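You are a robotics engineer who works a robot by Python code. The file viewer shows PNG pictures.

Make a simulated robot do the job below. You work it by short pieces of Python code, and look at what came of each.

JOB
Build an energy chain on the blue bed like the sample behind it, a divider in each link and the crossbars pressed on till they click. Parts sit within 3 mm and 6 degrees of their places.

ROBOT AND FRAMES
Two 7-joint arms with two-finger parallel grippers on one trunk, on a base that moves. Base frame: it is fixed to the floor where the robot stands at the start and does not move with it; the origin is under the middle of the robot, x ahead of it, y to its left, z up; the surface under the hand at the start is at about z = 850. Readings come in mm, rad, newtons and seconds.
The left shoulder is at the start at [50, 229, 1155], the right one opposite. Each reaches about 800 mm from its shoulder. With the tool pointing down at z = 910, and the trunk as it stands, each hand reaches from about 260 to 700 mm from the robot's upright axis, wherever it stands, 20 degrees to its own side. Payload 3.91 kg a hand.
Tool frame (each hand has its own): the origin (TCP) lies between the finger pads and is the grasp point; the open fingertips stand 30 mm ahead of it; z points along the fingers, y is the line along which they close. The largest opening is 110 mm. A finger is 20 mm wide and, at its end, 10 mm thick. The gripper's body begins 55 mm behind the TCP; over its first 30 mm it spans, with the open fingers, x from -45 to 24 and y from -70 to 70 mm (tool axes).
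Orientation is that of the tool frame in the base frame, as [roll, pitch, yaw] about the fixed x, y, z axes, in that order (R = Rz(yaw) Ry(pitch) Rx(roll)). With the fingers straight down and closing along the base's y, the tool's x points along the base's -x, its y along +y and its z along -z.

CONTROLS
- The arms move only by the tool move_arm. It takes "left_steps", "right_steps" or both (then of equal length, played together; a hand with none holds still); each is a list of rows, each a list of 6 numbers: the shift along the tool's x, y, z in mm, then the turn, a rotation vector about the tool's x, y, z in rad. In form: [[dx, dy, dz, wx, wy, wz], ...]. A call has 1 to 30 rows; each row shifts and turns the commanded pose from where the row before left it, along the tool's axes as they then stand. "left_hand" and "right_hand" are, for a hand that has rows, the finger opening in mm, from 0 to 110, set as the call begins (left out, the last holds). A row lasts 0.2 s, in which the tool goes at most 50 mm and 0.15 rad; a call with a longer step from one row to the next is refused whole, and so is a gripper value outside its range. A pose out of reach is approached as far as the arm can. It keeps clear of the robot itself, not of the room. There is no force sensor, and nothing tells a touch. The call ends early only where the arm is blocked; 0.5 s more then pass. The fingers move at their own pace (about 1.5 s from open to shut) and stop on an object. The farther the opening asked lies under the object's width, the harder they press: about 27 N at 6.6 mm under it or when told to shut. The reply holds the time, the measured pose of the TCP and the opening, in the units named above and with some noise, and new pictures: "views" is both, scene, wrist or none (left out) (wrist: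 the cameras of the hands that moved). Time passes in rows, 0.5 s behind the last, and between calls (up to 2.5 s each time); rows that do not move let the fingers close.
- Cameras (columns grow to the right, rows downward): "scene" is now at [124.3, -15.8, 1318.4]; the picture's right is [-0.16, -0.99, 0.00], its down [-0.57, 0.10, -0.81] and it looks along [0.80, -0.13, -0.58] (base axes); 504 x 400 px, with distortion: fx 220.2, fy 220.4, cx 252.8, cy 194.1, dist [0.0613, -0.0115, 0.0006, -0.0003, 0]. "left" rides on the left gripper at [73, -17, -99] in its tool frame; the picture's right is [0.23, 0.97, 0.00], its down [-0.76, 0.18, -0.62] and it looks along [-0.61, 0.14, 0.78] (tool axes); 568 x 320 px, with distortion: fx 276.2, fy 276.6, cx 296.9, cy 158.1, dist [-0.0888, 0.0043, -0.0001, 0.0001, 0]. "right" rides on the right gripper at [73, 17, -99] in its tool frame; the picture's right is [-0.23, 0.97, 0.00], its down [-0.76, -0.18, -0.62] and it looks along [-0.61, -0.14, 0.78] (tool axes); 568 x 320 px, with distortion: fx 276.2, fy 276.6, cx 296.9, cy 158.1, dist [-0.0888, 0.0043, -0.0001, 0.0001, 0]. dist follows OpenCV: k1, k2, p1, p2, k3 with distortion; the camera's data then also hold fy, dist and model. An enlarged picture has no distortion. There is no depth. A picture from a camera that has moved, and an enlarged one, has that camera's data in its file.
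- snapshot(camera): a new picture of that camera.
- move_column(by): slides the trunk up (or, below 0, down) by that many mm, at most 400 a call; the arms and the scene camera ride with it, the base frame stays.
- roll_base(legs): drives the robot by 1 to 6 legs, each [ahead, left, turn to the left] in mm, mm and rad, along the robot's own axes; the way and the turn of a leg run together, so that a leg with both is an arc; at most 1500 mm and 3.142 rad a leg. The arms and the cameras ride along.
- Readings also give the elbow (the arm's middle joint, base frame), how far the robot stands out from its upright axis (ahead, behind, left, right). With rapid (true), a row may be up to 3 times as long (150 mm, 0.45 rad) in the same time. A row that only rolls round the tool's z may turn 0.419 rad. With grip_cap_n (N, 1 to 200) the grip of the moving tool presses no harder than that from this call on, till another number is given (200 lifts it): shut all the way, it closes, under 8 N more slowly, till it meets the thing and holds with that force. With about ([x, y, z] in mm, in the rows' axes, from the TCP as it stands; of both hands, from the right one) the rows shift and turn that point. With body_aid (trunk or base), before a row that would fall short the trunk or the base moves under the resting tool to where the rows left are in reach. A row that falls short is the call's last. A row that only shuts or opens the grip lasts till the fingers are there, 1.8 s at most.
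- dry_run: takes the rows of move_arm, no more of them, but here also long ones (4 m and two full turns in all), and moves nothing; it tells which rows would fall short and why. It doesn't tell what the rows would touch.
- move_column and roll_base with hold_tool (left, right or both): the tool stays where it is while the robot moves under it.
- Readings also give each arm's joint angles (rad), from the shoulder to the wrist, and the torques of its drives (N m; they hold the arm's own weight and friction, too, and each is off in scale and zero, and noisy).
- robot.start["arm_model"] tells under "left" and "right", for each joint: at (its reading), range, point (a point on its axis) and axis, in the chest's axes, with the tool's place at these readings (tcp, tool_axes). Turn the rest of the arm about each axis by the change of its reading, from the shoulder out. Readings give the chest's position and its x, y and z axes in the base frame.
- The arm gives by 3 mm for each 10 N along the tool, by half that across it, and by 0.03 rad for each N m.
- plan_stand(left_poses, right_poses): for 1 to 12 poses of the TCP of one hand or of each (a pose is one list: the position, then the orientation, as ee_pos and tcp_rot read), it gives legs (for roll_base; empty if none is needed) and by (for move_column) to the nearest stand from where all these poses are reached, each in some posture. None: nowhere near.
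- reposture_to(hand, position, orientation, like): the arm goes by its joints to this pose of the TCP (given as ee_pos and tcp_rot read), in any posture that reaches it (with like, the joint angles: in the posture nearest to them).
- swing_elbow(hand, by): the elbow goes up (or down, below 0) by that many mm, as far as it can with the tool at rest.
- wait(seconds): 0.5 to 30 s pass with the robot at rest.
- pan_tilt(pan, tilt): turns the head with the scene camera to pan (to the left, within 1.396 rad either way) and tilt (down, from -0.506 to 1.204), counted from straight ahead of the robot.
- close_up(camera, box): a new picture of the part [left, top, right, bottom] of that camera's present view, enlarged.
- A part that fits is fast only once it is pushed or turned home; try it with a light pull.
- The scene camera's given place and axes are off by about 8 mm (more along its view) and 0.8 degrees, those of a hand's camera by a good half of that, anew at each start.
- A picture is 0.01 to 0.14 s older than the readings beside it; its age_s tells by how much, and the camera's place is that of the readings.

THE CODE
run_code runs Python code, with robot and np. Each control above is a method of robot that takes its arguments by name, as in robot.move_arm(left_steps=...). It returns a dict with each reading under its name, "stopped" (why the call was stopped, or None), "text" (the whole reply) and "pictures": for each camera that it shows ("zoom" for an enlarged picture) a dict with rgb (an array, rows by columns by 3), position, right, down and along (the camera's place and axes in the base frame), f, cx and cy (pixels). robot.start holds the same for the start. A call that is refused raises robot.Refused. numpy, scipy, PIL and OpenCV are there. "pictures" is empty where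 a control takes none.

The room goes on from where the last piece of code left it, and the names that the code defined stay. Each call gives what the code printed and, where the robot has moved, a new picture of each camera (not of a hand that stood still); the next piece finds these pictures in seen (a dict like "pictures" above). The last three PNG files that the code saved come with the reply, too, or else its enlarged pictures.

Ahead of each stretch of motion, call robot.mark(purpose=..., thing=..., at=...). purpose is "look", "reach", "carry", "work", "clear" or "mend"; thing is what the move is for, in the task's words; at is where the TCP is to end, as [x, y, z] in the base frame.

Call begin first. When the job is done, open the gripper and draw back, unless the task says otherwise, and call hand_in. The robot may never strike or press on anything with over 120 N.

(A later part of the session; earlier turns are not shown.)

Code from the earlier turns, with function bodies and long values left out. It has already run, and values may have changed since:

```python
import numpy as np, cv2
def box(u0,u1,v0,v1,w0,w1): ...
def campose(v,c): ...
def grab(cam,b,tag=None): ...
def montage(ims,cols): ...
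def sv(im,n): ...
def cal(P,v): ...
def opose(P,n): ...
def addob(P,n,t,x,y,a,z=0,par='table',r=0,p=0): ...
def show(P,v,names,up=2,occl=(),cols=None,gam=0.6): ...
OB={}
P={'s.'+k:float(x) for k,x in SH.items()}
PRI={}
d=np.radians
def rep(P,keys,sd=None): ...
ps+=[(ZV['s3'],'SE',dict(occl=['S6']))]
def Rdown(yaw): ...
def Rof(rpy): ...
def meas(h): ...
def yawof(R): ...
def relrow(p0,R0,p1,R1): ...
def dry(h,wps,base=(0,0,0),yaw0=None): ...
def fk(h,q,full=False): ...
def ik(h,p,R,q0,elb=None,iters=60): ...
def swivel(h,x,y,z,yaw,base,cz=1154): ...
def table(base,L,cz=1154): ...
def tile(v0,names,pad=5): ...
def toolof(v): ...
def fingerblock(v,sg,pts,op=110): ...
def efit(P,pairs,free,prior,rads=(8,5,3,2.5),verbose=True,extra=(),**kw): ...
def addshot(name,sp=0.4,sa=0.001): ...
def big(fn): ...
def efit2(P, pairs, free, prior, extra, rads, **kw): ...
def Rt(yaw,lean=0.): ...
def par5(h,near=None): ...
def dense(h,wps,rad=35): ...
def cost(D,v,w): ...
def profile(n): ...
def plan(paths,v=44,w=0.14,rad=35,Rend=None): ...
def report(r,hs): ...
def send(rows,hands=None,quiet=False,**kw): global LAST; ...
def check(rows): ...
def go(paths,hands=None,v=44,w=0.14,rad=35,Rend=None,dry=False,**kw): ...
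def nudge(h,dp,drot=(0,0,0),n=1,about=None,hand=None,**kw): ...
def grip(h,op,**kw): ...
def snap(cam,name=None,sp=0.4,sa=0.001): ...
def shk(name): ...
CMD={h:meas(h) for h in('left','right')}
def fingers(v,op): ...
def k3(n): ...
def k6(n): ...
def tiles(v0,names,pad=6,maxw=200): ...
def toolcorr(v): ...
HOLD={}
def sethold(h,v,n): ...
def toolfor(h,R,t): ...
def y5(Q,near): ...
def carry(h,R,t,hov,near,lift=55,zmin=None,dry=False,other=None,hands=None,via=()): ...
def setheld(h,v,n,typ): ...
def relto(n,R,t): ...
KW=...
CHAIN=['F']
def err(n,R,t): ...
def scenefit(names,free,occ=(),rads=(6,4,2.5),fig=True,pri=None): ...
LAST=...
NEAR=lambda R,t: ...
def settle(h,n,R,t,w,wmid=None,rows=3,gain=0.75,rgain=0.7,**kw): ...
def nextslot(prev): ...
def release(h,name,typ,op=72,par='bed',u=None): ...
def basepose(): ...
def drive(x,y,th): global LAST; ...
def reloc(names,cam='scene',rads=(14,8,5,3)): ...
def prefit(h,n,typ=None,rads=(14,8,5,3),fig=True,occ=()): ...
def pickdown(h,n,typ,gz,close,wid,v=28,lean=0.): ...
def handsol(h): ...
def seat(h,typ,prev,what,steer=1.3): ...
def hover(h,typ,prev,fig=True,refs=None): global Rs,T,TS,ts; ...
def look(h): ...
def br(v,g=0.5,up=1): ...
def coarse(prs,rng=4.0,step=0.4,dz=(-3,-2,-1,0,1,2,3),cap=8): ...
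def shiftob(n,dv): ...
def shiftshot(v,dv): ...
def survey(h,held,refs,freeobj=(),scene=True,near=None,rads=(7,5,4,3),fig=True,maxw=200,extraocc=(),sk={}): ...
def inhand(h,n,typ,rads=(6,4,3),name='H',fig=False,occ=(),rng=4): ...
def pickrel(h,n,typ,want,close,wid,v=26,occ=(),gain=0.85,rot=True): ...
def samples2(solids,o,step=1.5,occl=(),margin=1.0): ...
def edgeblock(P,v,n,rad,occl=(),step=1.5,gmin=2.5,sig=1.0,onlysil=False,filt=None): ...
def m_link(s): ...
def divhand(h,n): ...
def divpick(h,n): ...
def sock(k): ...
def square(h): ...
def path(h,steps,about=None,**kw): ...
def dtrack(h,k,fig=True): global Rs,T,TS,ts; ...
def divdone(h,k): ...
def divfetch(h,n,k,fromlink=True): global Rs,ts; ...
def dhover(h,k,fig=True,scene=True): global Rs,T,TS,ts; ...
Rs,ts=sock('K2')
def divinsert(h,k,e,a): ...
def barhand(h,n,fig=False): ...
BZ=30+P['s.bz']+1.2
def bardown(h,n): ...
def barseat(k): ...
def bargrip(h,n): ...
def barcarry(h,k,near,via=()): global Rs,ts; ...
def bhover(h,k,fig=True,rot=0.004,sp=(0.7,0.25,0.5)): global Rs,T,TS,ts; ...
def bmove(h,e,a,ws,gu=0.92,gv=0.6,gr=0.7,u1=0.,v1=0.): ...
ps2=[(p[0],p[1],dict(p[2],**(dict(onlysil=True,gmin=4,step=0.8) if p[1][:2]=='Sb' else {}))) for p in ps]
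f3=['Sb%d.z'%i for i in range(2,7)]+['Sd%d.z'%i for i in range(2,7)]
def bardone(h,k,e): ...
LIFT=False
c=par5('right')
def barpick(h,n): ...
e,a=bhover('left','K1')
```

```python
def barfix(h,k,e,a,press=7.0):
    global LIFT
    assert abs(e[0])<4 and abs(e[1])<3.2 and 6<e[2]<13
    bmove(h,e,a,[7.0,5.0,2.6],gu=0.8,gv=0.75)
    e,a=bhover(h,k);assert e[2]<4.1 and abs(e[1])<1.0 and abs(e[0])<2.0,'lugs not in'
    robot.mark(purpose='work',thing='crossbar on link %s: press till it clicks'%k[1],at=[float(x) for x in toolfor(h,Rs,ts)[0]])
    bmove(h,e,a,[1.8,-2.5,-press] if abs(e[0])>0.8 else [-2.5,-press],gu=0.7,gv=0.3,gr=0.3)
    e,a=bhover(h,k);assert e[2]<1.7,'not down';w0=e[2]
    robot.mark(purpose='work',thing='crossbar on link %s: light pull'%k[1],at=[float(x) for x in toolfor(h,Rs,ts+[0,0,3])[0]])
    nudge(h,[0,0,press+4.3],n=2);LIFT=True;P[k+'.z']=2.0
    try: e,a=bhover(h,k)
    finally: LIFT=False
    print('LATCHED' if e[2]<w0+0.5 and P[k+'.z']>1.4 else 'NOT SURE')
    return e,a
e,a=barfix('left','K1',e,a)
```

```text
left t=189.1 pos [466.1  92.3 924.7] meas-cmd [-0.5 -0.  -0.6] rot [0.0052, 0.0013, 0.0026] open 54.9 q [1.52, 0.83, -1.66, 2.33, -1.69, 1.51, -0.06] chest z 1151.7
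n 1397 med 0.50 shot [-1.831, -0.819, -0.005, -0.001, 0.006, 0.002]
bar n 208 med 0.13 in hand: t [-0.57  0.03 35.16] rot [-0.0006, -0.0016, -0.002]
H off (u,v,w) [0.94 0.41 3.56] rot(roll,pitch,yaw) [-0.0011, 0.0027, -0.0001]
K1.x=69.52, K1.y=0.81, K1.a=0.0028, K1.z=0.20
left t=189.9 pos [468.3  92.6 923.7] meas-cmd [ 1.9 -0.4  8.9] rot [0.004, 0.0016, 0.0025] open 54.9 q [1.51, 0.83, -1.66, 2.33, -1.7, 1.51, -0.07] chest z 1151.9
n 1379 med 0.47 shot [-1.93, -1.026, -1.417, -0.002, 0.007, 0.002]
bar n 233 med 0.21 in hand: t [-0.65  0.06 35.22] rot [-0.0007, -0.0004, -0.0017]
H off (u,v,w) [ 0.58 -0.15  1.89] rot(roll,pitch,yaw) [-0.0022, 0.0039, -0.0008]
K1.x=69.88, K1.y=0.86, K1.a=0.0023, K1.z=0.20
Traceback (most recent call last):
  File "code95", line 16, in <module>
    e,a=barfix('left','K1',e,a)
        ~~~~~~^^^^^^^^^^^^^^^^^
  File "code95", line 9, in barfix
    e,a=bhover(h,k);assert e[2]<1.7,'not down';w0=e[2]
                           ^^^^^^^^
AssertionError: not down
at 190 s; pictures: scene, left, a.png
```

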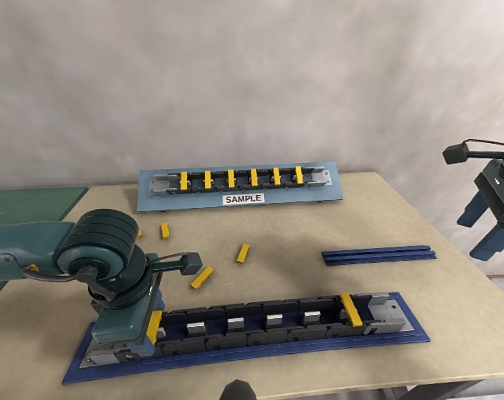

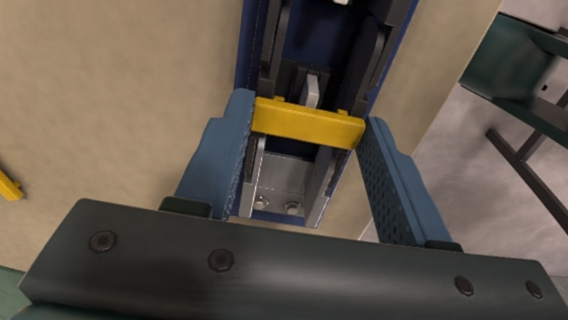

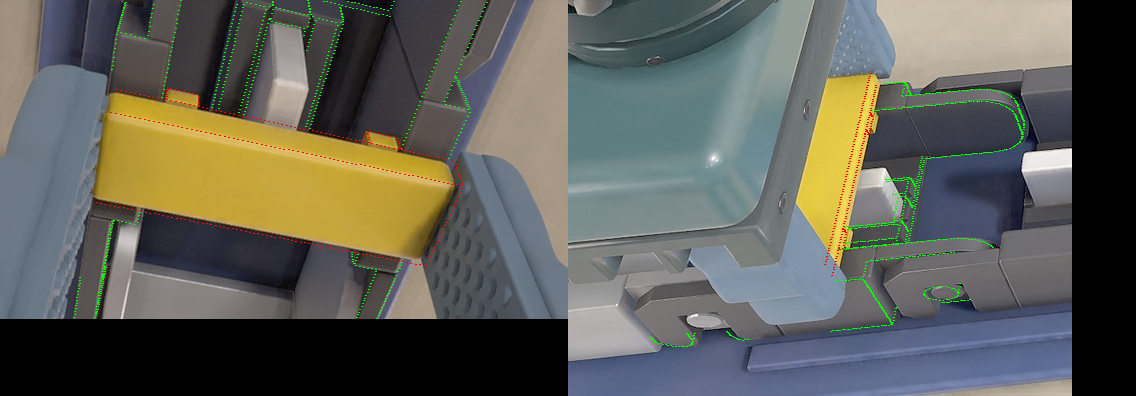

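```python
robot.mark(purpose='work',thing='crossbar on link 1: light pull',at=[float(x) for x in toolfor('left',Rs,ts+[0,0,3])[0]])
Lv=look('left');zb=grab('left',[235,60,385,160])
nudge('left',[0,0,12.5],n=2);LIFT=True;P['K1.z']=1.5
e,a=bhover('left','K1');LIFT=False
za=grab('left',[235,60,385,160])
sv(montage([br(zb,0.6),br(za,0.6)],2),'b')
```

```text
left t=190.7 pos [467.2  91.3 926.3] meas-cmd [ 0.8 -1.7 -1. ] rot [0.004, 0.0046, 0.0025] open 54.9 q [1.52, 0.83, -1.65, 2.33, -1.68, 1.52, -0.07] chest z 1150.3
n 1414 med 0.53 shot [-0.748, -2.501, -0.652, -0.008, 0.007, 0.002]
bar n 336 med 0.37 in hand: t [-0.73  0.29 35.39] rot [0.001, 0.0016, -0.0024]
H off (u,v,w) [ 0.5  -0.28  2.04] rot(roll,pitch,yaw) [-0.0045, 0.0108, -0.003]
K1.x=70.60, K1.y=0.69, K1.a=0.0059, K1.z=3.28
at 191 s; pictures: scene, left, a.png, b.png
```

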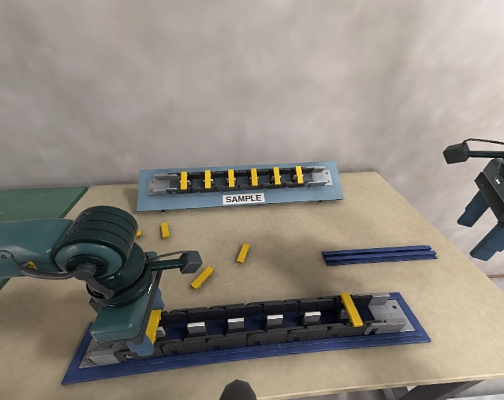

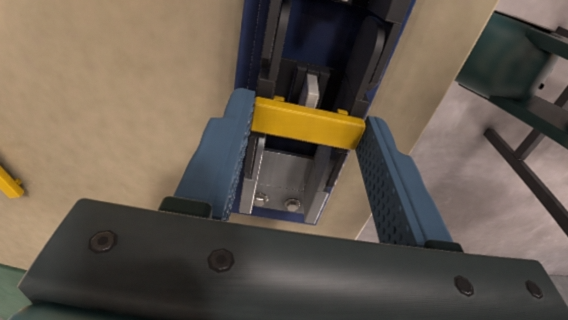

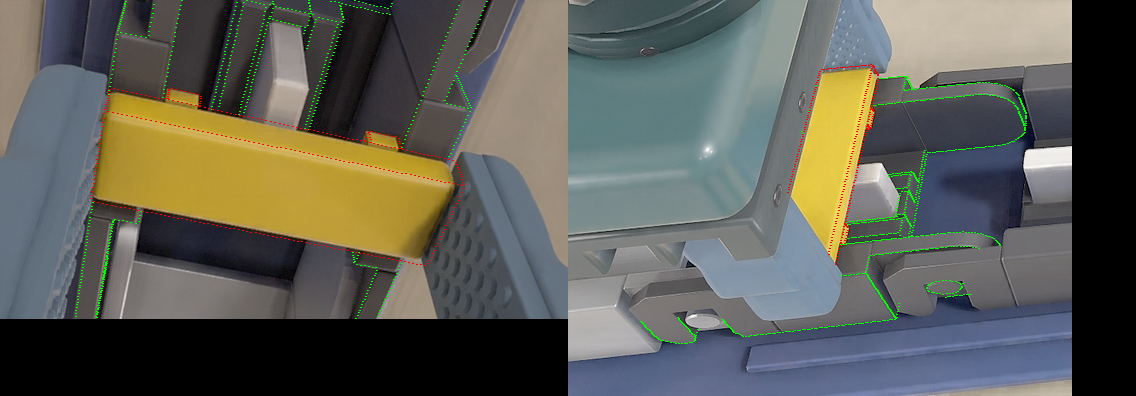

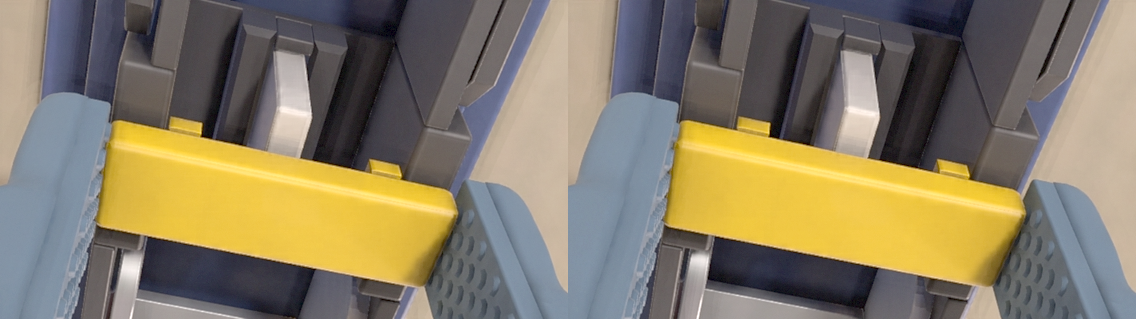

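```python
bardone('left','K1',e)
def barreach(h,n,near):
    R,t=opose(P,n);a=P[n+'.a'];a+=np.pi*np.round((near-a)/np.pi);c=par5(h)
    robot.mark(purpose='reach',thing='crossbar',at=[float(t[0]),float(t[1]),float(t[2]+BZ)])
    go({h:[[c[0],c[1],c[2]+42,c[3]],[t[0],t[1],958,a],[t[0],t[1],t[2]+BZ+26,a]]},rad=30)
barreach('left','c2',d(225))
def chaincheck(ks,fig=True,up=1.4):
    s=look('scene');HS=[handsol('left'),handsol('right')];TT=[(tile(s,box(-40,40,-30,30,0,44)@opose(P,k)[0].T+opose(P,k)[1],2),k) for k in ks];prs=[];fr_=shk(s['shot'])
    tF=tile(s,['F'],6);prs+=[(tF,'F',dict(occl=['K1']+HS+[n for n in OB if n=='KB1'])),(tF,'bed',dict(occl=['K1','F']+HS,step=2))]
    for t,k in TT:
        i=CHAIN.index(k);oc=CHAIN[max(i-1,0):i+2]+[n for n in('KD'+k[1],'KB'+k[1]) if n in OB]+HS
        prs+=[(t,k,dict(occl=oc,step=1)),(t,'bed',dict(occl=oc,step=2))];fr_+=k3(k)
        if 'KB'+k[1] in OB: prs.append((t,'KB'+k[1],dict(occl=oc,**KW['bar'])));fr_+=['KB%s.%s'%(k[1],q) for q in 'xyza']
    pri=dict(PRI);pri.update({q:(0,0.25) for q in fr_ if q[:2]=='KB' and q[-1]=='y'})
    shiftshot(s,coarse(prs[:2],rng=2.1,step=0.3,dz=(0,)))
    for t,k in TT:
        ps_=[p for p in prs if p[0] is t and p[1]==k];dv=coarse(ps_,rng=2.1,step=0.3,dz=(0,));dv[2]=0;shiftob(k,dv)
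    r,sd=efit(P,prs,fr_,pri,rads=(6,4,3,2.5))
    for t,k in TT:
        b='KB'+k[1];print(k,'du %.2f v %.2f yaw %.1f deg'%(P[k+'.x']-70*CHAIN.index(k),P[k+'.y'],np.degrees(P[k+'.a'])),('| bar u %.2f v %.2f w %.2f(%.2f) yaw %.1f'%(P[b+'.x'],P[b+'.y'],P[b+'.z']-P['s.H']+P['s.bz'],sd[b+'.z'],np.degrees(P[b+'.a']))) if b in OB else '')
    if fig: sv(montage([show(P,t,[k]+[n for n in['KB'+k[1]] if n in OB],up=up,gam=0.8,occl=[CHAIN[CHAIN.index(k)-1]]) for t,k in TT],3 if len(TT)>2 else 2),'a')
    return TT
TT=chaincheck(['K1','K6'])
```

```text
left t=194.8 pos [722.6 225.8 911.9] meas-cmd [ 1.7 -0.1 -0.6] rot [0.0043, -0.0036, 0.0025] open 71.9 q [1.49, 0.7, -1.6, 1.22, -1.6, 1.47, -2.22] chest z 1154.2
n 2416 med|r| 0.26 inl 0.91
K1 du -0.70 v 0.65 yaw 0.1 deg | bar u -0.12 v 0.03 w 0.39(0.39) yaw -0.2
K6 du -1.85 v 0.75 yaw -0.3 deg | bar u 0.04 v -0.15 w 0.71(0.39) yaw -0.0
at 195 s; pictures: scene, left, a.png
```

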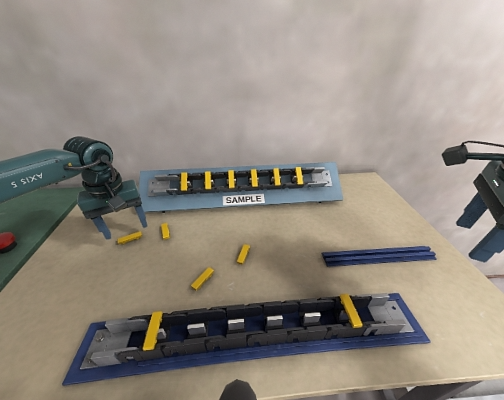

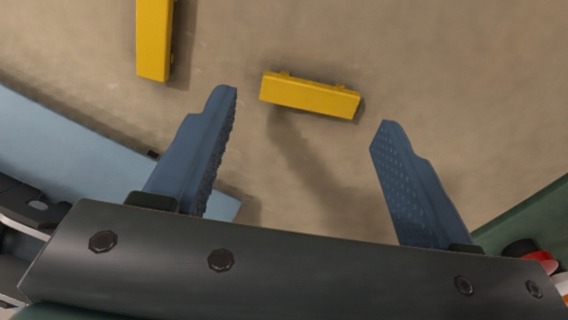

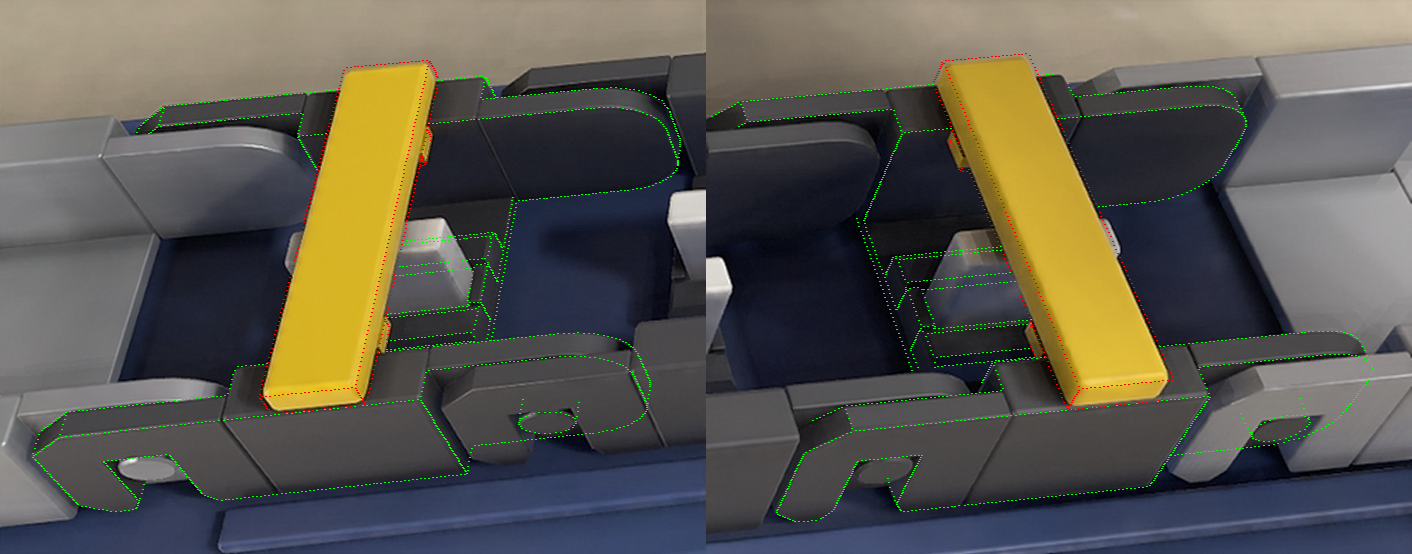

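```python
P['K6.x']=420.3
def barfix(h,k,e,a,press=7.0):
    global LIFT
    assert abs(e[0])<4 and abs(e[1])<3.2 and 6<e[2]<13
    bmove(h,e,a,[7.5,5.5,3.2],gu=0.8,gv=0.75)
    e,a=bhover(h,k);assert e[2]<5.0 and abs(e[1])<1.0 and abs(e[0])<2.0,'lugs not in'
    robot.mark(purpose='work',thing='crossbar on link %s: press till it clicks'%k[1],at=[float(x) for x in toolfor(h,Rs,ts)[0]])
    bmove(h,e,a,[2.8,-2.5,-press] if abs(e[0])>1.0 else [-2.5,-press],gu=0.6,gv=0.3,gr=0.3)
    e,a=bhover(h,k);assert e[2]<2.7,'not down';w0=e[2]
    zb=grab(h,[235,60,385,160])
    robot.mark(purpose='work',thing='crossbar on link %s: light pull'%k[1],at=[float(x) for x in toolfor(h,Rs,ts+[0,0,3])[0]])
    nudge(h,[0,0,press+5.3],n=2);LIFT=True;P[k+'.z']=2.0
    try: e,a=bhover(h,k)
    finally: LIFT=False
    za=grab(h,[235,60,385,160]);sv(montage([br(zb,0.6),br(za,0.6)],2),'b')
    print('LATCHED' if e[2]<w0+0.7 and P[k+'.z']>1.4 else 'NOT SURE')
    return e,a
BZ=36.4
barpick('left','c2')
barcarry('left','K2',d(270))
e,a=bhover('left','K2')
e,a=barfix('left','K2',e,a)
```

```text
n 194 med|r| 0.09 inl 0.95
in hand: t [ 1.78  1.18 62.37] rot [-0.0038, 0.0037, -0.0066]
left t=195.8 pos [719.7 226.3 885.4] meas-cmd [ 0.6  0.  -1.2] rot [0.0033, 0.0014, 0.0021] open 71.9 q [1.45, 0.69, -1.61, 1.22, -1.62, 1.42, -2.22] chest z 1154.2
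n 194 med|r| 0.28 inl 0.96
in hand: t [-0.23  0.82 36.1 ] rot [-0.0041, 0.0041, 0.0022]
opening 55.1
left t=199.4 pos [469.3  19.3 932.2] meas-cmd [ 1.  -1.2  0.1] rot [-0.0011, -0.0036, -0.0015] open 55.1 q [1.52, 0.55, -1.63, 2.22, -1.66, 1.53, 0.1] chest z 1153.7
n 1570 med 0.49 shot [-0.925, -3.263, -2.431, -0.008, 0.008, 0.005]
bar n 254 med 0.26 in hand: t [ 0.6  -0.1  34.75] rot [0.0022, -0.0041, 0.0001]
H off (u,v,w) [ 3.82  2.38 10.92] rot(roll,pitch,yaw) [-0.0047, 0.0054, 0.0025]
K2.x=141.19, K2.y=1.66, K2.a=0.0027, K2.z=0.20
left t=200.2 pos [467.9  24.2 924. ] meas-cmd [ 1.4  0.5 -0.4] rot [0.0057, 0.0007, -0.0018] open 55.1 q [1.5, 0.56, -1.64, 2.22, -1.69, 1.52, 0.09] chest z 1153.7
n 1575 med 0.50 shot [-1.907, -4.021, -1.495, -0.006, 0.009, 0.001]
bar n 257 med 0.17 in hand: t [ 0.42  0.02 35.02] rot [0.0016, -0.0032, 0.0007]
H off (u,v,w) [0.33 0.42 2.93] rot(roll,pitch,yaw) [-0.0035, 0.0067, 0.0004]
K2.x=141.16, K2.y=1.75, K2.a=0.0057, K2.z=0.20
left t=200.8 pos [466.8  23.2 924.4] meas-cmd [ 0.5 -0.8  9.9] rot [0.0037, 0.0027, -0.0036] open 55.1 q [1.49, 0.56, -1.64, 2.22, -1.69, 1.52, 0.09] chest z 1153.9
n 1567 med 0.50 shot [-1.623, -3.479, -1.634, -0.004, 0.008, 0.001]
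bar n 253 med 0.23 in hand: t [ 0.32  0.07 35.12] rot [0.0016, -0.0021, 0.0]
H off (u,v,w) [ 0.52 -0.17  1.82] rot(roll,pitch,yaw) [-0.007, 0.0034, 0.0]
K2.x=141.17, K2.y=1.74, K2.a=0.0058, K2.z=0.20
left t=201.5 pos [467.9  23.5 925.6] meas-cmd [ 1.6 -0.5 -1.2] rot [0.0007, 0.0079, -0.0016] open 55.1 q [1.5, 0.56, -1.64, 2.23, -1.68, 1.52, 0.09] chest z 1153.3
n 1517 med 0.58 shot [-0.449, -3.547, -2.716, -0.005, 0.004, 0.002]
bar n 256 med 0.16 in hand: t [ 0.29  0.07 35.14] rot [0.0012, -0.001, 0.0001]
H off (u,v,w) [ 0.41 -0.2   1.71] rot(roll,pitch,yaw) [-0.0064, 0.0046, 0.0019]
K2.x=141.35, K2.y=1.75, K2.a=0.0017, K2.z=2.08
LATCHED
at 202 s; pictures: scene, left, a.png, b.png
```

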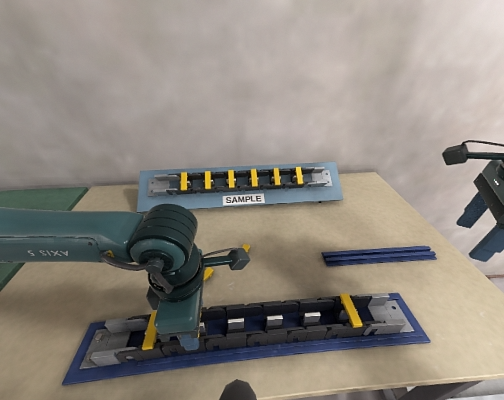

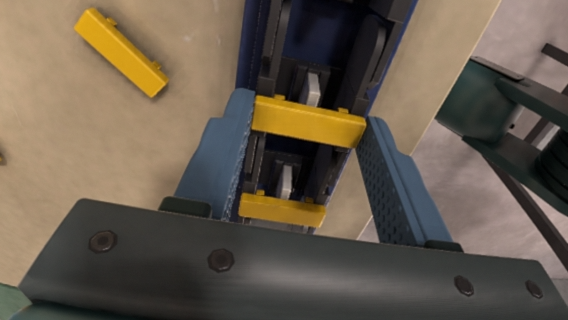

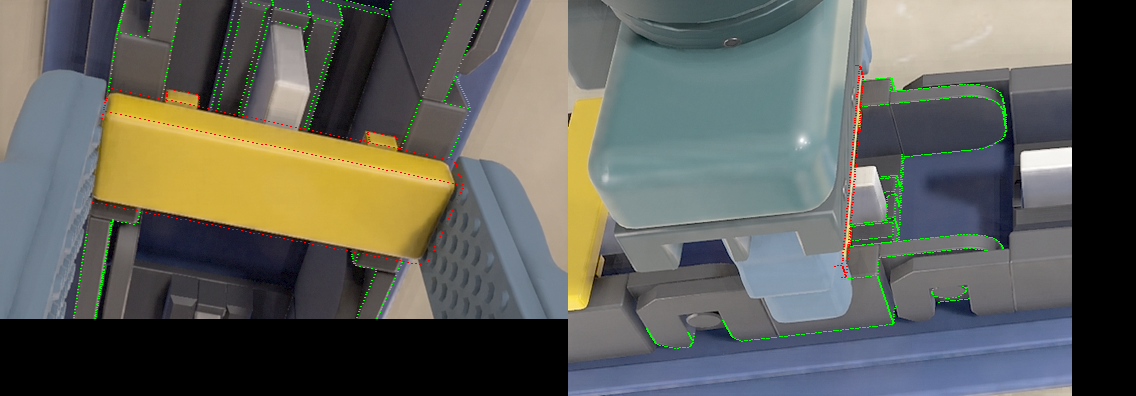

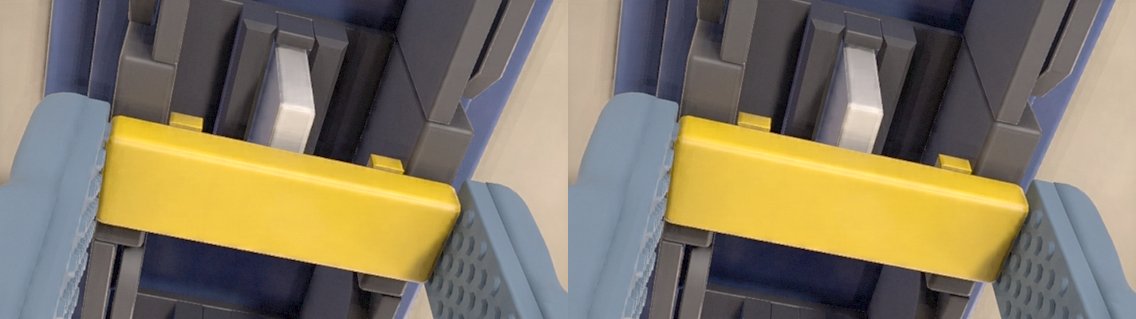

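```python
bardone('left','K2',e)
barreach('left','c3',d(288))
def chaincheck(ks,fig=True,up=1.0):
    s=look('scene');HS=[handsol('left'),handsol('right')];Rb,tb=opose(P,'bed');parts=[n for n in OB if n[:2] in('KD','KB')]
    tF=tile(s,box(-66,52,-46,46,-6,36)@Rb.T+tb,4);tE=tile(s,box(505,560,-46,46,-6,4)@Rb.T+tb,8)
    ref=[(tF,'F',dict(occl=['K1']+HS+parts)),(tF,'bed',dict(occl=['K1','F']+HS,step=1.5)),(tE,'bed',dict(occl=['KE','K6']+HS,step=1.0))]
    ks_=shk(s['shot']);wide={k:(0,1.5 if int(k[-1])<3 else 0.003) for k in ks_}
    shiftshot(s,coarse(ref,rng=2.1,step=0.3,dz=(0,)));r,sd=efit(P,ref,ks_,wide,rads=(7,5,3,2.5));rep(P,ks_)
    TT=[(tile(s,box(-42,42,-30,30,0,44)@opose(P,k)[0].T+opose(P,k)[1],2),k) for k in ks];prs=[];fr_=[]
    for t,k in TT:
        i=CHAIN.index(k);oc=CHAIN[max(i-1,0):i+2]+parts+HS
        pk=[(t,k,dict(occl=oc,step=1))];dv=coarse(pk,rng=3,step=0.3,dz=(0,));o=campose(t,cal(P,t))[0];ax=opose(P,k)[1]-o;dv=dv-ax*dv[2]/ax[2];shiftob(k,dv)
        prs+=pk+[(t,'bed',dict(occl=oc,step=2))];fr_+=k3(k)
        if 'KB'+k[1] in OB:
            for q in 'xya': P['KB%s.%s'%(k[1],q)]=0.
            prs.append((t,'KB'+k[1],dict(occl=oc,**KW['bar'])));fr_+=['KB%s.%s'%(k[1],q) for q in 'xyza']
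    pri=dict(wide);pri.update({q:(0,0.25) for q in fr_ if q[:2]=='KB' and q[-1]=='y'})
    r,sd=efit(P,prs+ref,fr_+ks_,pri,rads=(6,4,3,2.5))
    for t,k in TT:
        b='KB'+k[1];print(k,'du %.2f v %.2f yaw %.1f deg'%(P[k+'.x']-70*CHAIN.index(k),P[k+'.y'],np.degrees(P[k+'.a'])),('| bar u %.2f v %.2f w %.2f yaw %.1f'%(P[b+'.x'],P[b+'.y'],P[b+'.z']-P['s.H']+P['s.bz'],np.degrees(P[b+'.a']))) if b in OB else '')
    if fig: sv(montage([show(P,t,[k]+[n for n in['KB'+k[1]] if n in OB],up=up,gam=0.8,occl=CHAIN[CHAIN.index(k)-1:CHAIN.index(k)+2:2]) for t,k in TT]+[show(P,tE,['bed'],up=up),show(P,tF,['F','bed'],up=up)],3),'a')
    return TT
TT=chaincheck(CHAIN[1:])
```

```text
left t=205.0 pos [738.9 140.2 911. ] meas-cmd [ 3.2  1.3 -1.9] rot [0.0014, -0.0012, 0.0028] open 72.0 q [1.49, 0.49, -1.6, 1.12, -1.61, 1.48, -0.62] chest z 1152.9
n 1377 med|r| 0.32 inl 0.93
s203.0=-2.66, s203.1=0.39, s203.2=-0.14, s203.3=0.0006, s203.4=0.0039, s203.5=-0.0022
n 7824 med|r| 0.29 inl 0.93
K1 du -0.44 v 0.86 yaw 0.1 deg | bar u -0.19 v 0.07 w 0.29 yaw -0.3
K2 du -1.16 v 1.64 yaw -0.0 deg | bar u -0.09 v 0.00 w 0.46 yaw 0.0
K3 du -1.25 v 1.59 yaw -0.1 deg 
K4 du -1.09 v 1.14 yaw -0.2 deg 
K5 du -1.43 v 0.67 yaw -0.2 deg 
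K6 du -1.65 v 0.85 yaw -0.3 deg | bar u -0.07 v -0.18 w 0.82 yaw -0.1
KE du -1.22 v 0.49 yaw -0.4 deg
at 205 s; pictures: scene, left, a.png
```

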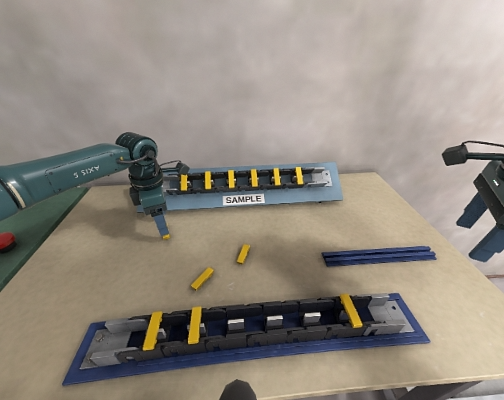

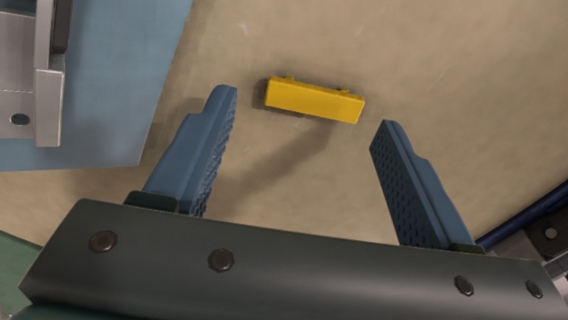

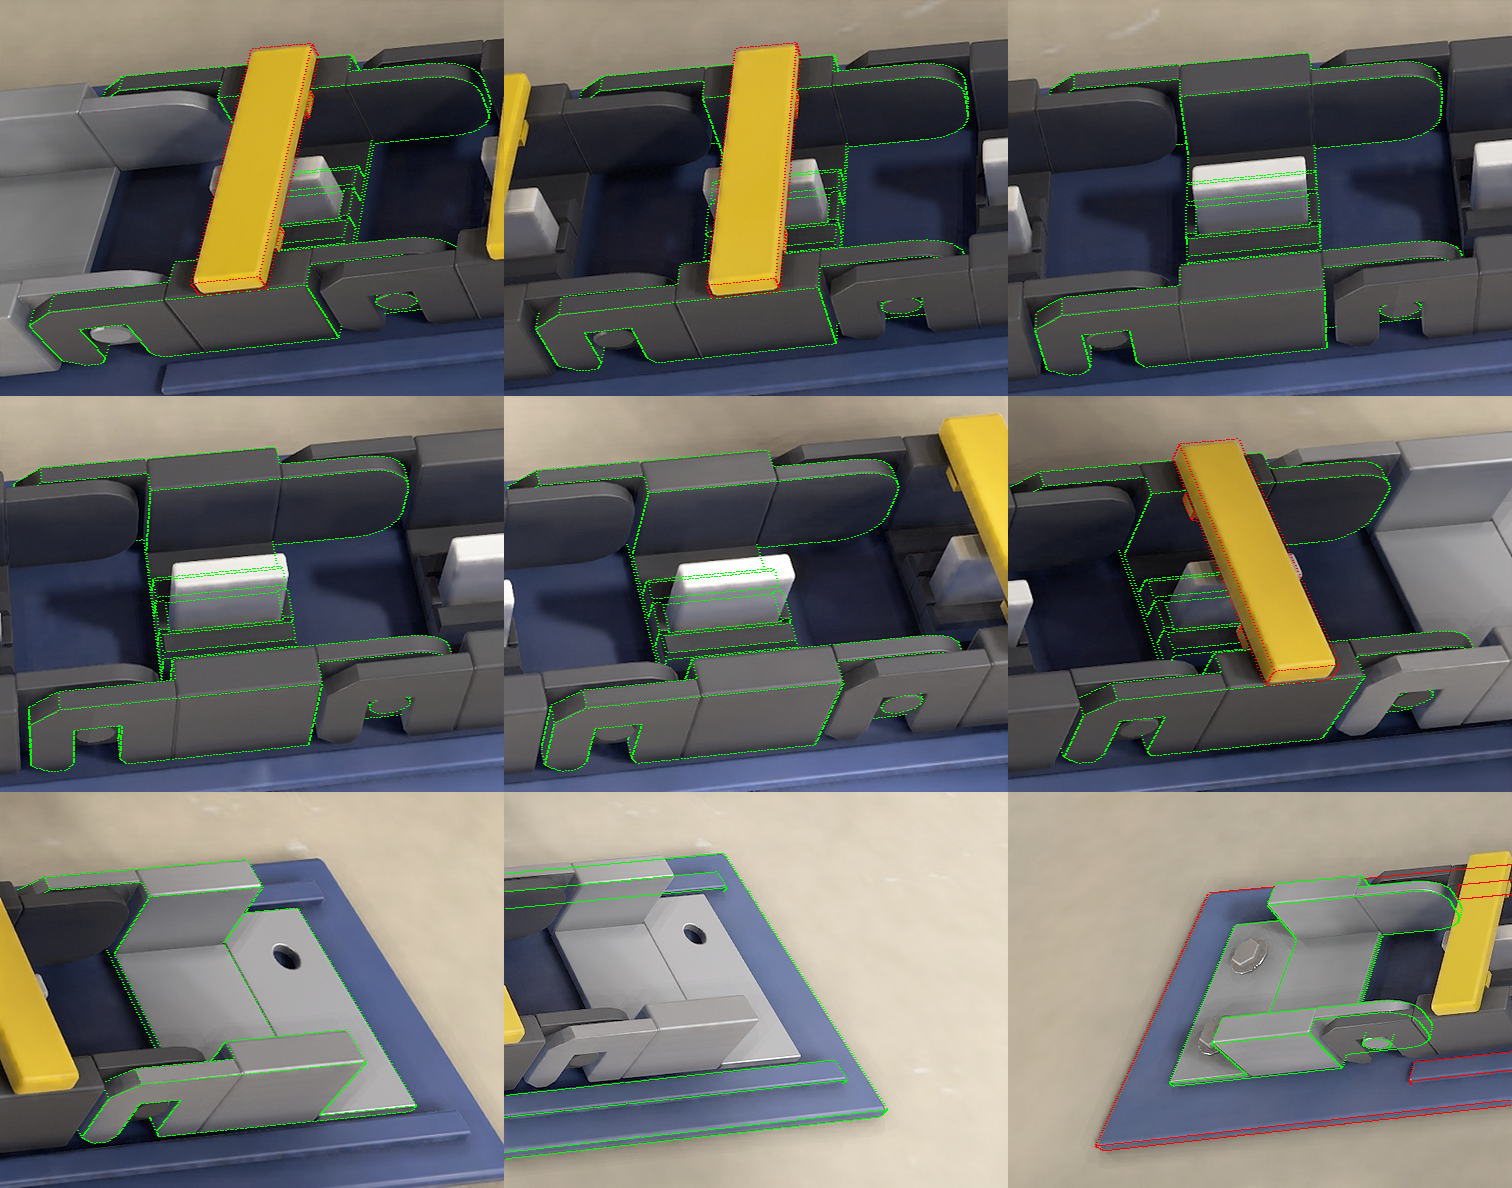

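```python
barpick('left','c3')
barcarry('left','K3',d(270))
e,a=bhover('left','K3')
e,a=barfix('left','K3',e,a)
```

```text
n 194 med|r| 0.08 inl 0.95
in hand: t [-0.16  4.39 61.96] rot [-0.0019, -0.0002, -0.0028]
left t=205.9 pos [734.5 139.5 887.5] meas-cmd [2.4 1.6 0.2] rot [0.0017, -0.0022, 0.0055] open 72.0 q [1.45, 0.49, -1.61, 1.13, -1.63, 1.43, -0.61] chest z 1152.9
n 194 med|r| 0.23 inl 0.96
in hand: t [-0.51 -0.29 36.4 ] rot [-0.0024, -0.0005, -0.0036]
opening 54.9
left t=209.3 pos [469.8 -45.9 931.3] meas-cmd [ 2.1  1.1 -1.1] rot [0.0045, 0.0026, 0.0017] open 54.9 q [1.51, 0.31, -1.63, 2.07, -1.66, 1.54, 0.18] chest z 1153.3
n 1641 med 0.58 shot [-1.418, -1.11, -0.968, -0.004, 0.007, 0.006]
bar n 169 med 0.21 in hand: t [ 0.06 -0.03 35.4 ] rot [-0.0017, 0.0022, -0.0036]
H off (u,v,w) [0.47 1.72 9.47] rot(roll,pitch,yaw) [-0.0113, 0.0095, -0.0008]
K3.x=208.68, K3.y=1.62, K3.a=-0.0035, K3.z=0.20
left t=210.0 pos [468.4 -46.9 927.7] meas-cmd [ 2.3 -0.6  1.5] rot [0.0012, 0.0013, 0.0012] open 54.9 q [1.5, 0.32, -1.63, 2.08, -1.68, 1.53, 0.18] chest z 1153.4
n 1655 med 0.58 shot [-0.75, -0.48, -0.33, -0.004, 0.007, 0.004]
bar n 171 med 0.23 in hand: t [ 0.02  0.28 35.45] rot [-0.0003, 0.0045, -0.0043]
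H off (u,v,w) [0.39 1.38 6.16] rot(roll,pitch,yaw) [-0.002, 0.0034, -0.0006]
K3.x=208.66, K3.y=1.65, K3.a=-0.0030, K3.z=0.20
Traceback (most recent call last):
  File "code100", line 5, in <module>
    e,a=barfix('left','K3',e,a)
        ~~~~~~^^^^^^^^^^^^^^^^^
  File "code98", line 7, in barfix
    e,a=bhover(h,k);assert e[2]<5.0 and abs(e[1])<1.0 and abs(e[0])<2.0,'lugs not in'
                           ^^^^^^^^^^^^^^^^^^^^^^^^^^^^^^^^^^^^^^^^^^^^
AssertionError: lugs not in
at 210 s; pictures: scene, left, a.png
```

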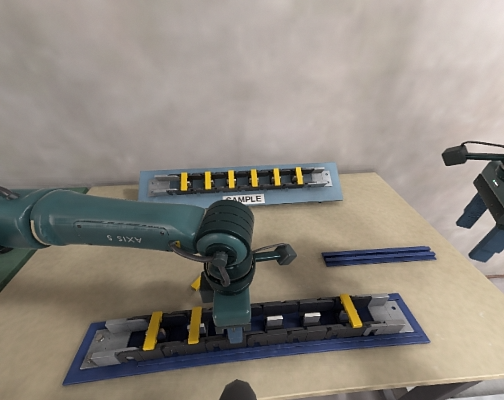

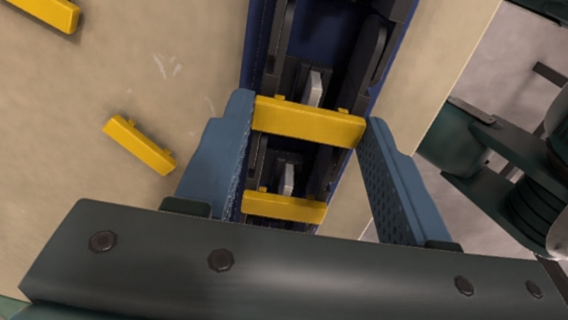

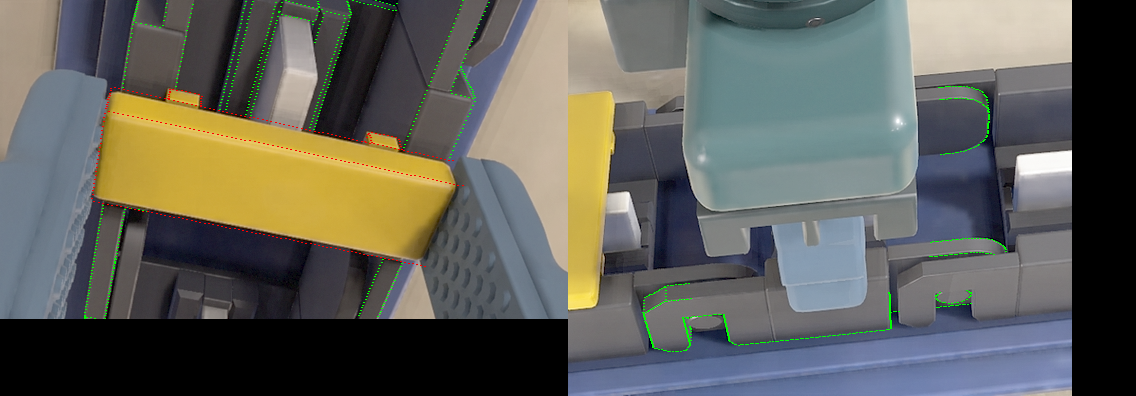

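```python
robot.mark(purpose='mend',thing='crossbar lug resting on the wall of link 3',at=[float(x) for x in toolfor('left',Rs,ts)[0]])
path('left',[(0,-0.8,2.8,0),(0,-1.7,2.6,0),(0,-1.7,-0.3,0)])
e,a=bhover('left','K3')
def barpress(h,k,e,a,press=7.0):
    global LIFT
    assert e[2]<5.0 and abs(e[1])<1.0 and abs(e[0])<2.0,'lugs not in'
    robot.mark(purpose='work',thing='crossbar on link %s: press till it clicks'%k[1],at=[float(x) for x in toolfor(h,Rs,ts)[0]])
    bmove(h,e,a,[2.8,-2.5,-press] if abs(e[0])>1.0 else [-2.5,-press],gu=0.6,gv=0.3,gr=0.3)
    e,a=bhover(h,k);assert e[2]<2.7,'not down';w0=e[2]
    zb=grab(h,[235,60,385,160])
    robot.mark(purpose='work',thing='crossbar on link %s: light pull'%k[1],at=[float(x) for x in toolfor(h,Rs,ts+[0,0,3])[0]])
    nudge(h,[0,0,press+5.3],n=2);LIFT=True;P[k+'.z']=2.0
    try: e,a=bhover(h,k)
    finally: LIFT=False
    za=grab(h,[235,60,385,160]);sv(montage([br(zb,0.6),br(za,0.6)],2),'b')
    print('LATCHED' if e[2]<w0+0.7 and P[k+'.z']>1.4 else 'NOT SURE')
    return e,a
e,a=barpress('left','K3',e,a)
```

```text
left t=211.1 pos [466.8 -46.2 923. ] meas-cmd [ 2.4  0.1 -2.9] rot [0.0022, 0.0033, 0.0012] open 54.9 q [1.52, 0.32, -1.66, 2.08, -1.66, 1.5, 0.19] chest z 1150.9
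n 1600 med 0.55 shot [-1.795, -1.664, -0.972, -0.007, 0.003, 0.004]
bar n 170 med 0.10 in hand: t [ 0.09  0.1  35.26] rot [-0.0019, 0.0056, -0.0035]
H off (u,v,w) [ 0.49 -0.15  1.95] rot(roll,pitch,yaw) [-0.0053, 0.0077, -0.0041]
K3.x=208.77, K3.y=1.72, K3.a=-0.0017, K3.z=0.20
left t=211.9 pos [466.7 -46.6 922.5] meas-cmd [ 2.3 -0.7  5.6] rot [0.0045, 0.0029, -0.0001] open 54.9 q [1.52, 0.32, -1.66, 2.08, -1.67, 1.5, 0.19] chest z 1150.9
n 1588 med 0.52 shot [-2.141, -1.708, -1.147, -0.006, 0.004, 0.003]
bar n 168 med 0.10 in hand: t [ 0.12  0.06 35.2 ] rot [-0.0019, 0.0068, -0.0037]
H off (u,v,w) [ 0.62 -0.14  1.92] rot(roll,pitch,yaw) [-0.002, 0.008, -0.0041]
K3.x=209.16, K3.y=1.67, K3.a=-0.0018, K3.z=0.20
left t=212.7 pos [467.4 -45.3 928.8] meas-cmd [ 3.   0.6 -0.4] rot [0.0045, 0.0029, -0.0001] open 54.9 q [1.53, 0.32, -1.64, 2.08, -1.65, 1.52, 0.19] chest z 1150.5
n 1441 med 0.63 shot [-0.142, -2.974, 0.305, -0.006, 0.0, -0.001]
bar n 170 med 0.12 in hand: t [ 0.12  0.06 35.18] rot [-0.0019, 0.0078, -0.0035]
H off (u,v,w) [ 0.8  -0.11  2.32] rot(roll,pitch,yaw) [0.0033, 0.011, -0.0026]
K3.x=209.30, K3.y=1.49, K3.a=-0.0002, K3.z=3.01
LATCHED
at 213 s; pictures: scene, a.png, b.png
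```

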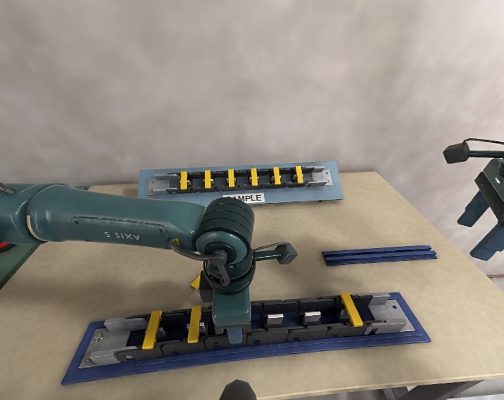

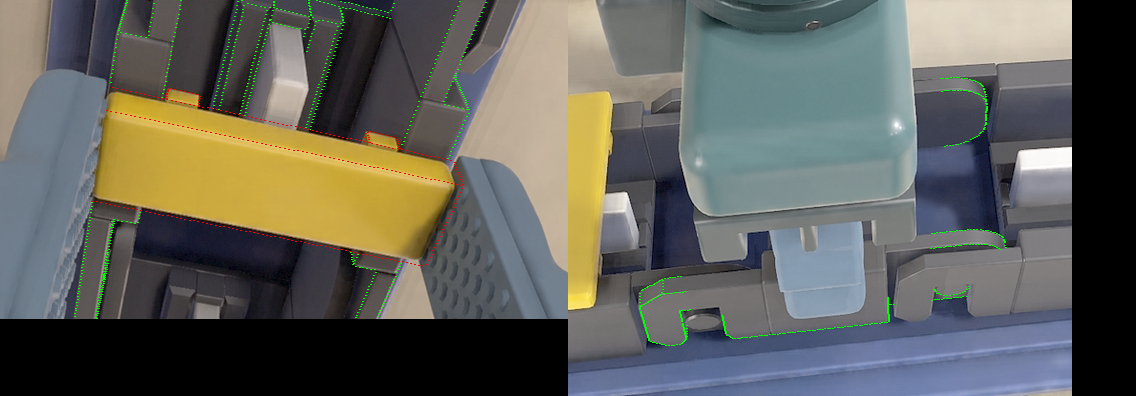

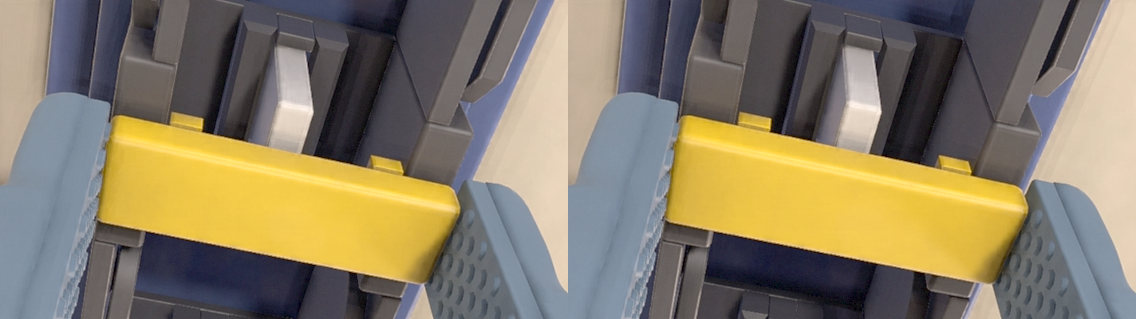

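```python
P['K3.z']=5.2
bardone('left','K3',e);report(LAST,['left'])
barreach('left','c4',d(230))
barpick('left','c4')
barcarry('left','K4',d(270))
e,a=bhover('left','K4')
```

```text
left t=214.0 pos [466.  -47.8 923. ] meas-cmd [ 2.6 -1.4 -0.3] rot [-0.0005, 0.0019, 0.0019] open 72.1 q [1.52, 0.32, -1.65, 2.09, -1.67, 1.5, 0.2] chest z 1150.8
left t=216.1 pos [580.2  24.4 912.8] meas-cmd [ 2.  -0.  -0.1] rot [-0.0005, 0.0025, -0.0012] open 72.1 q [1.5, 0.51, -1.63, 1.82, -1.66, 1.49, -0.96] chest z 1150.9
n 194 med|r| 0.08 inl 0.95
in hand: t [ 0.93  1.78 62.07] rot [-0.0011, 0.0016, 0.0004]
left t=217.1 pos [579.6  24.9 888.7] meas-cmd [3.1 0.1 1.5] rot [0.0016, 0.0034, -0.0006] open 72.1 q [1.45, 0.51, -1.66, 1.8, -1.7, 1.45, -0.97] chest z 1150.9
n 194 med|r| 0.35 inl 0.88
in hand: t [ 0.99  1.06 37.36] rot [-0.0031, 0.0003, -0.0015]
opening 55.3
left t=220.0 pos [ 467.3 -117.   933.5] meas-cmd [ 0.6 -1.4  0.1] rot [0.0037, -0.0016, -0.0055] open 54.9 q [1.52, 0.08, -1.62, 1.87, -1.64, 1.54, 0.21] chest z 1153.2
n 1464 med 0.65 shot [-1.954, -0.84, 0.259, 0.001, 0.008, 0.007]
bar n 169 med 0.28 in hand: t [ 1.46 -0.25 36.53] rot [0.0014, 0.0014, 0.001]
H off (u,v,w) [ 0.78  2.56 10.06] rot(roll,pitch,yaw) [-0.0073, 0.0046, 0.0036]
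K4.x=278.50, K4.y=1.23, K4.a=-0.0098, K4.z=0.20
at 220 s; pictures: scene, left, a.png
```

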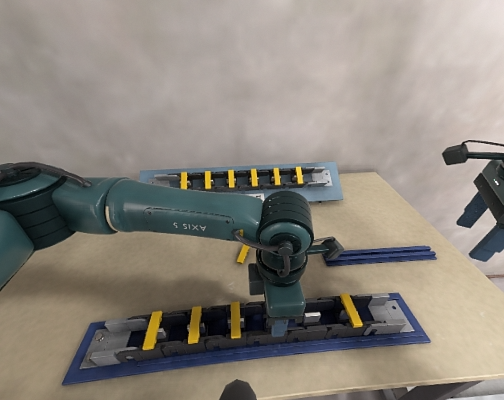

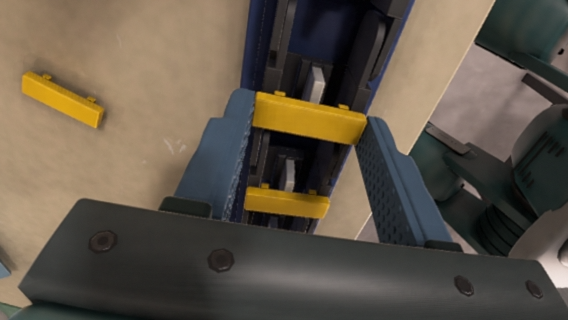

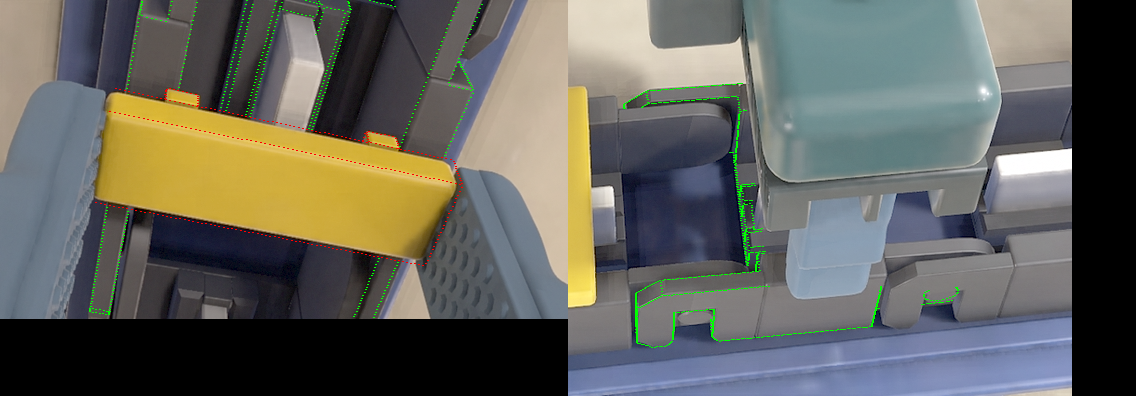

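```python
bmove('left',e,a,[8.0,6.5,3.4],gu=0.5,gv=0.97)
e,a=bhover('left','K4')
e,a=barpress('left','K4',e,a)
```

```text
left t=220.9 pos [ 466.2 -115.5  926.8] meas-cmd [ 2.1 -0.5  0.1] rot [0.007, 0.0034, -0.003] open 54.9 q [1.51, 0.08, -1.63, 1.88, -1.65, 1.53, 0.21] chest z 1153.2
n 1438 med 0.64 shot [-1.423, 0.168, -0.693, 0.002, 0.004, 0.007]
bar n 169 med 0.20 in hand: t [ 1.5  -0.38 36.43] rot [0.0012, 0.0023, 0.0012]
H off (u,v,w) [0.85 0.38 3.28] rot(roll,pitch,yaw) [-0.0052, 0.003, -0.0021]
K4.x=278.60, K4.y=1.52, K4.a=-0.0079, K4.z=0.20
left t=221.5 pos [ 466.5 -115.7  924.1] meas-cmd [ 2.6 -1.2  7.7] rot [-0.0041, 0.0051, 0.0003] open 55.1 q [1.5, 0.09, -1.64, 1.88, -1.66, 1.52, 0.22] chest z 1152.9
n 1523 med 0.47 shot [-0.376, -0.759, -1.087, 0.0, 0.0, 0.003]
bar n 170 med 0.20 in hand: t [ 1.47 -0.41 36.36] rot [0.0006, 0.0034, -0.0006]
H off (u,v,w) [0.37 0.2  1.58] rot(roll,pitch,yaw) [0.0003, -0.004, -0.0023]
K4.x=278.86, K4.y=1.47, K4.a=-0.0024, K4.z=0.20
left t=222.3 pos [ 466.4 -115.3  927.5] meas-cmd [ 2.5 -0.8 -1.2] rot [0.0009, 0.0001, 0.0024] open 54.7 q [1.51, 0.09, -1.63, 1.89, -1.65, 1.52, 0.22] chest z 1151.7
n 1527 med 0.54 shot [-1.027, -0.632, -0.155, -0.004, 0.005, 0.005]
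bar n 170 med 0.17 in hand: t [ 1.52 -0.46 36.2 ] rot [-0.0003, 0.0043, -0.0012]
H off (u,v,w) [0.64 0.34 1.68] rot(roll,pitch,yaw) [-0.0033, 0.0057, -0.004]
K4.x=278.61, K4.y=1.54, K4.a=0.0006, K4.z=2.49
LATCHED
at 222 s; pictures: scene, left, a.png, b.png
```

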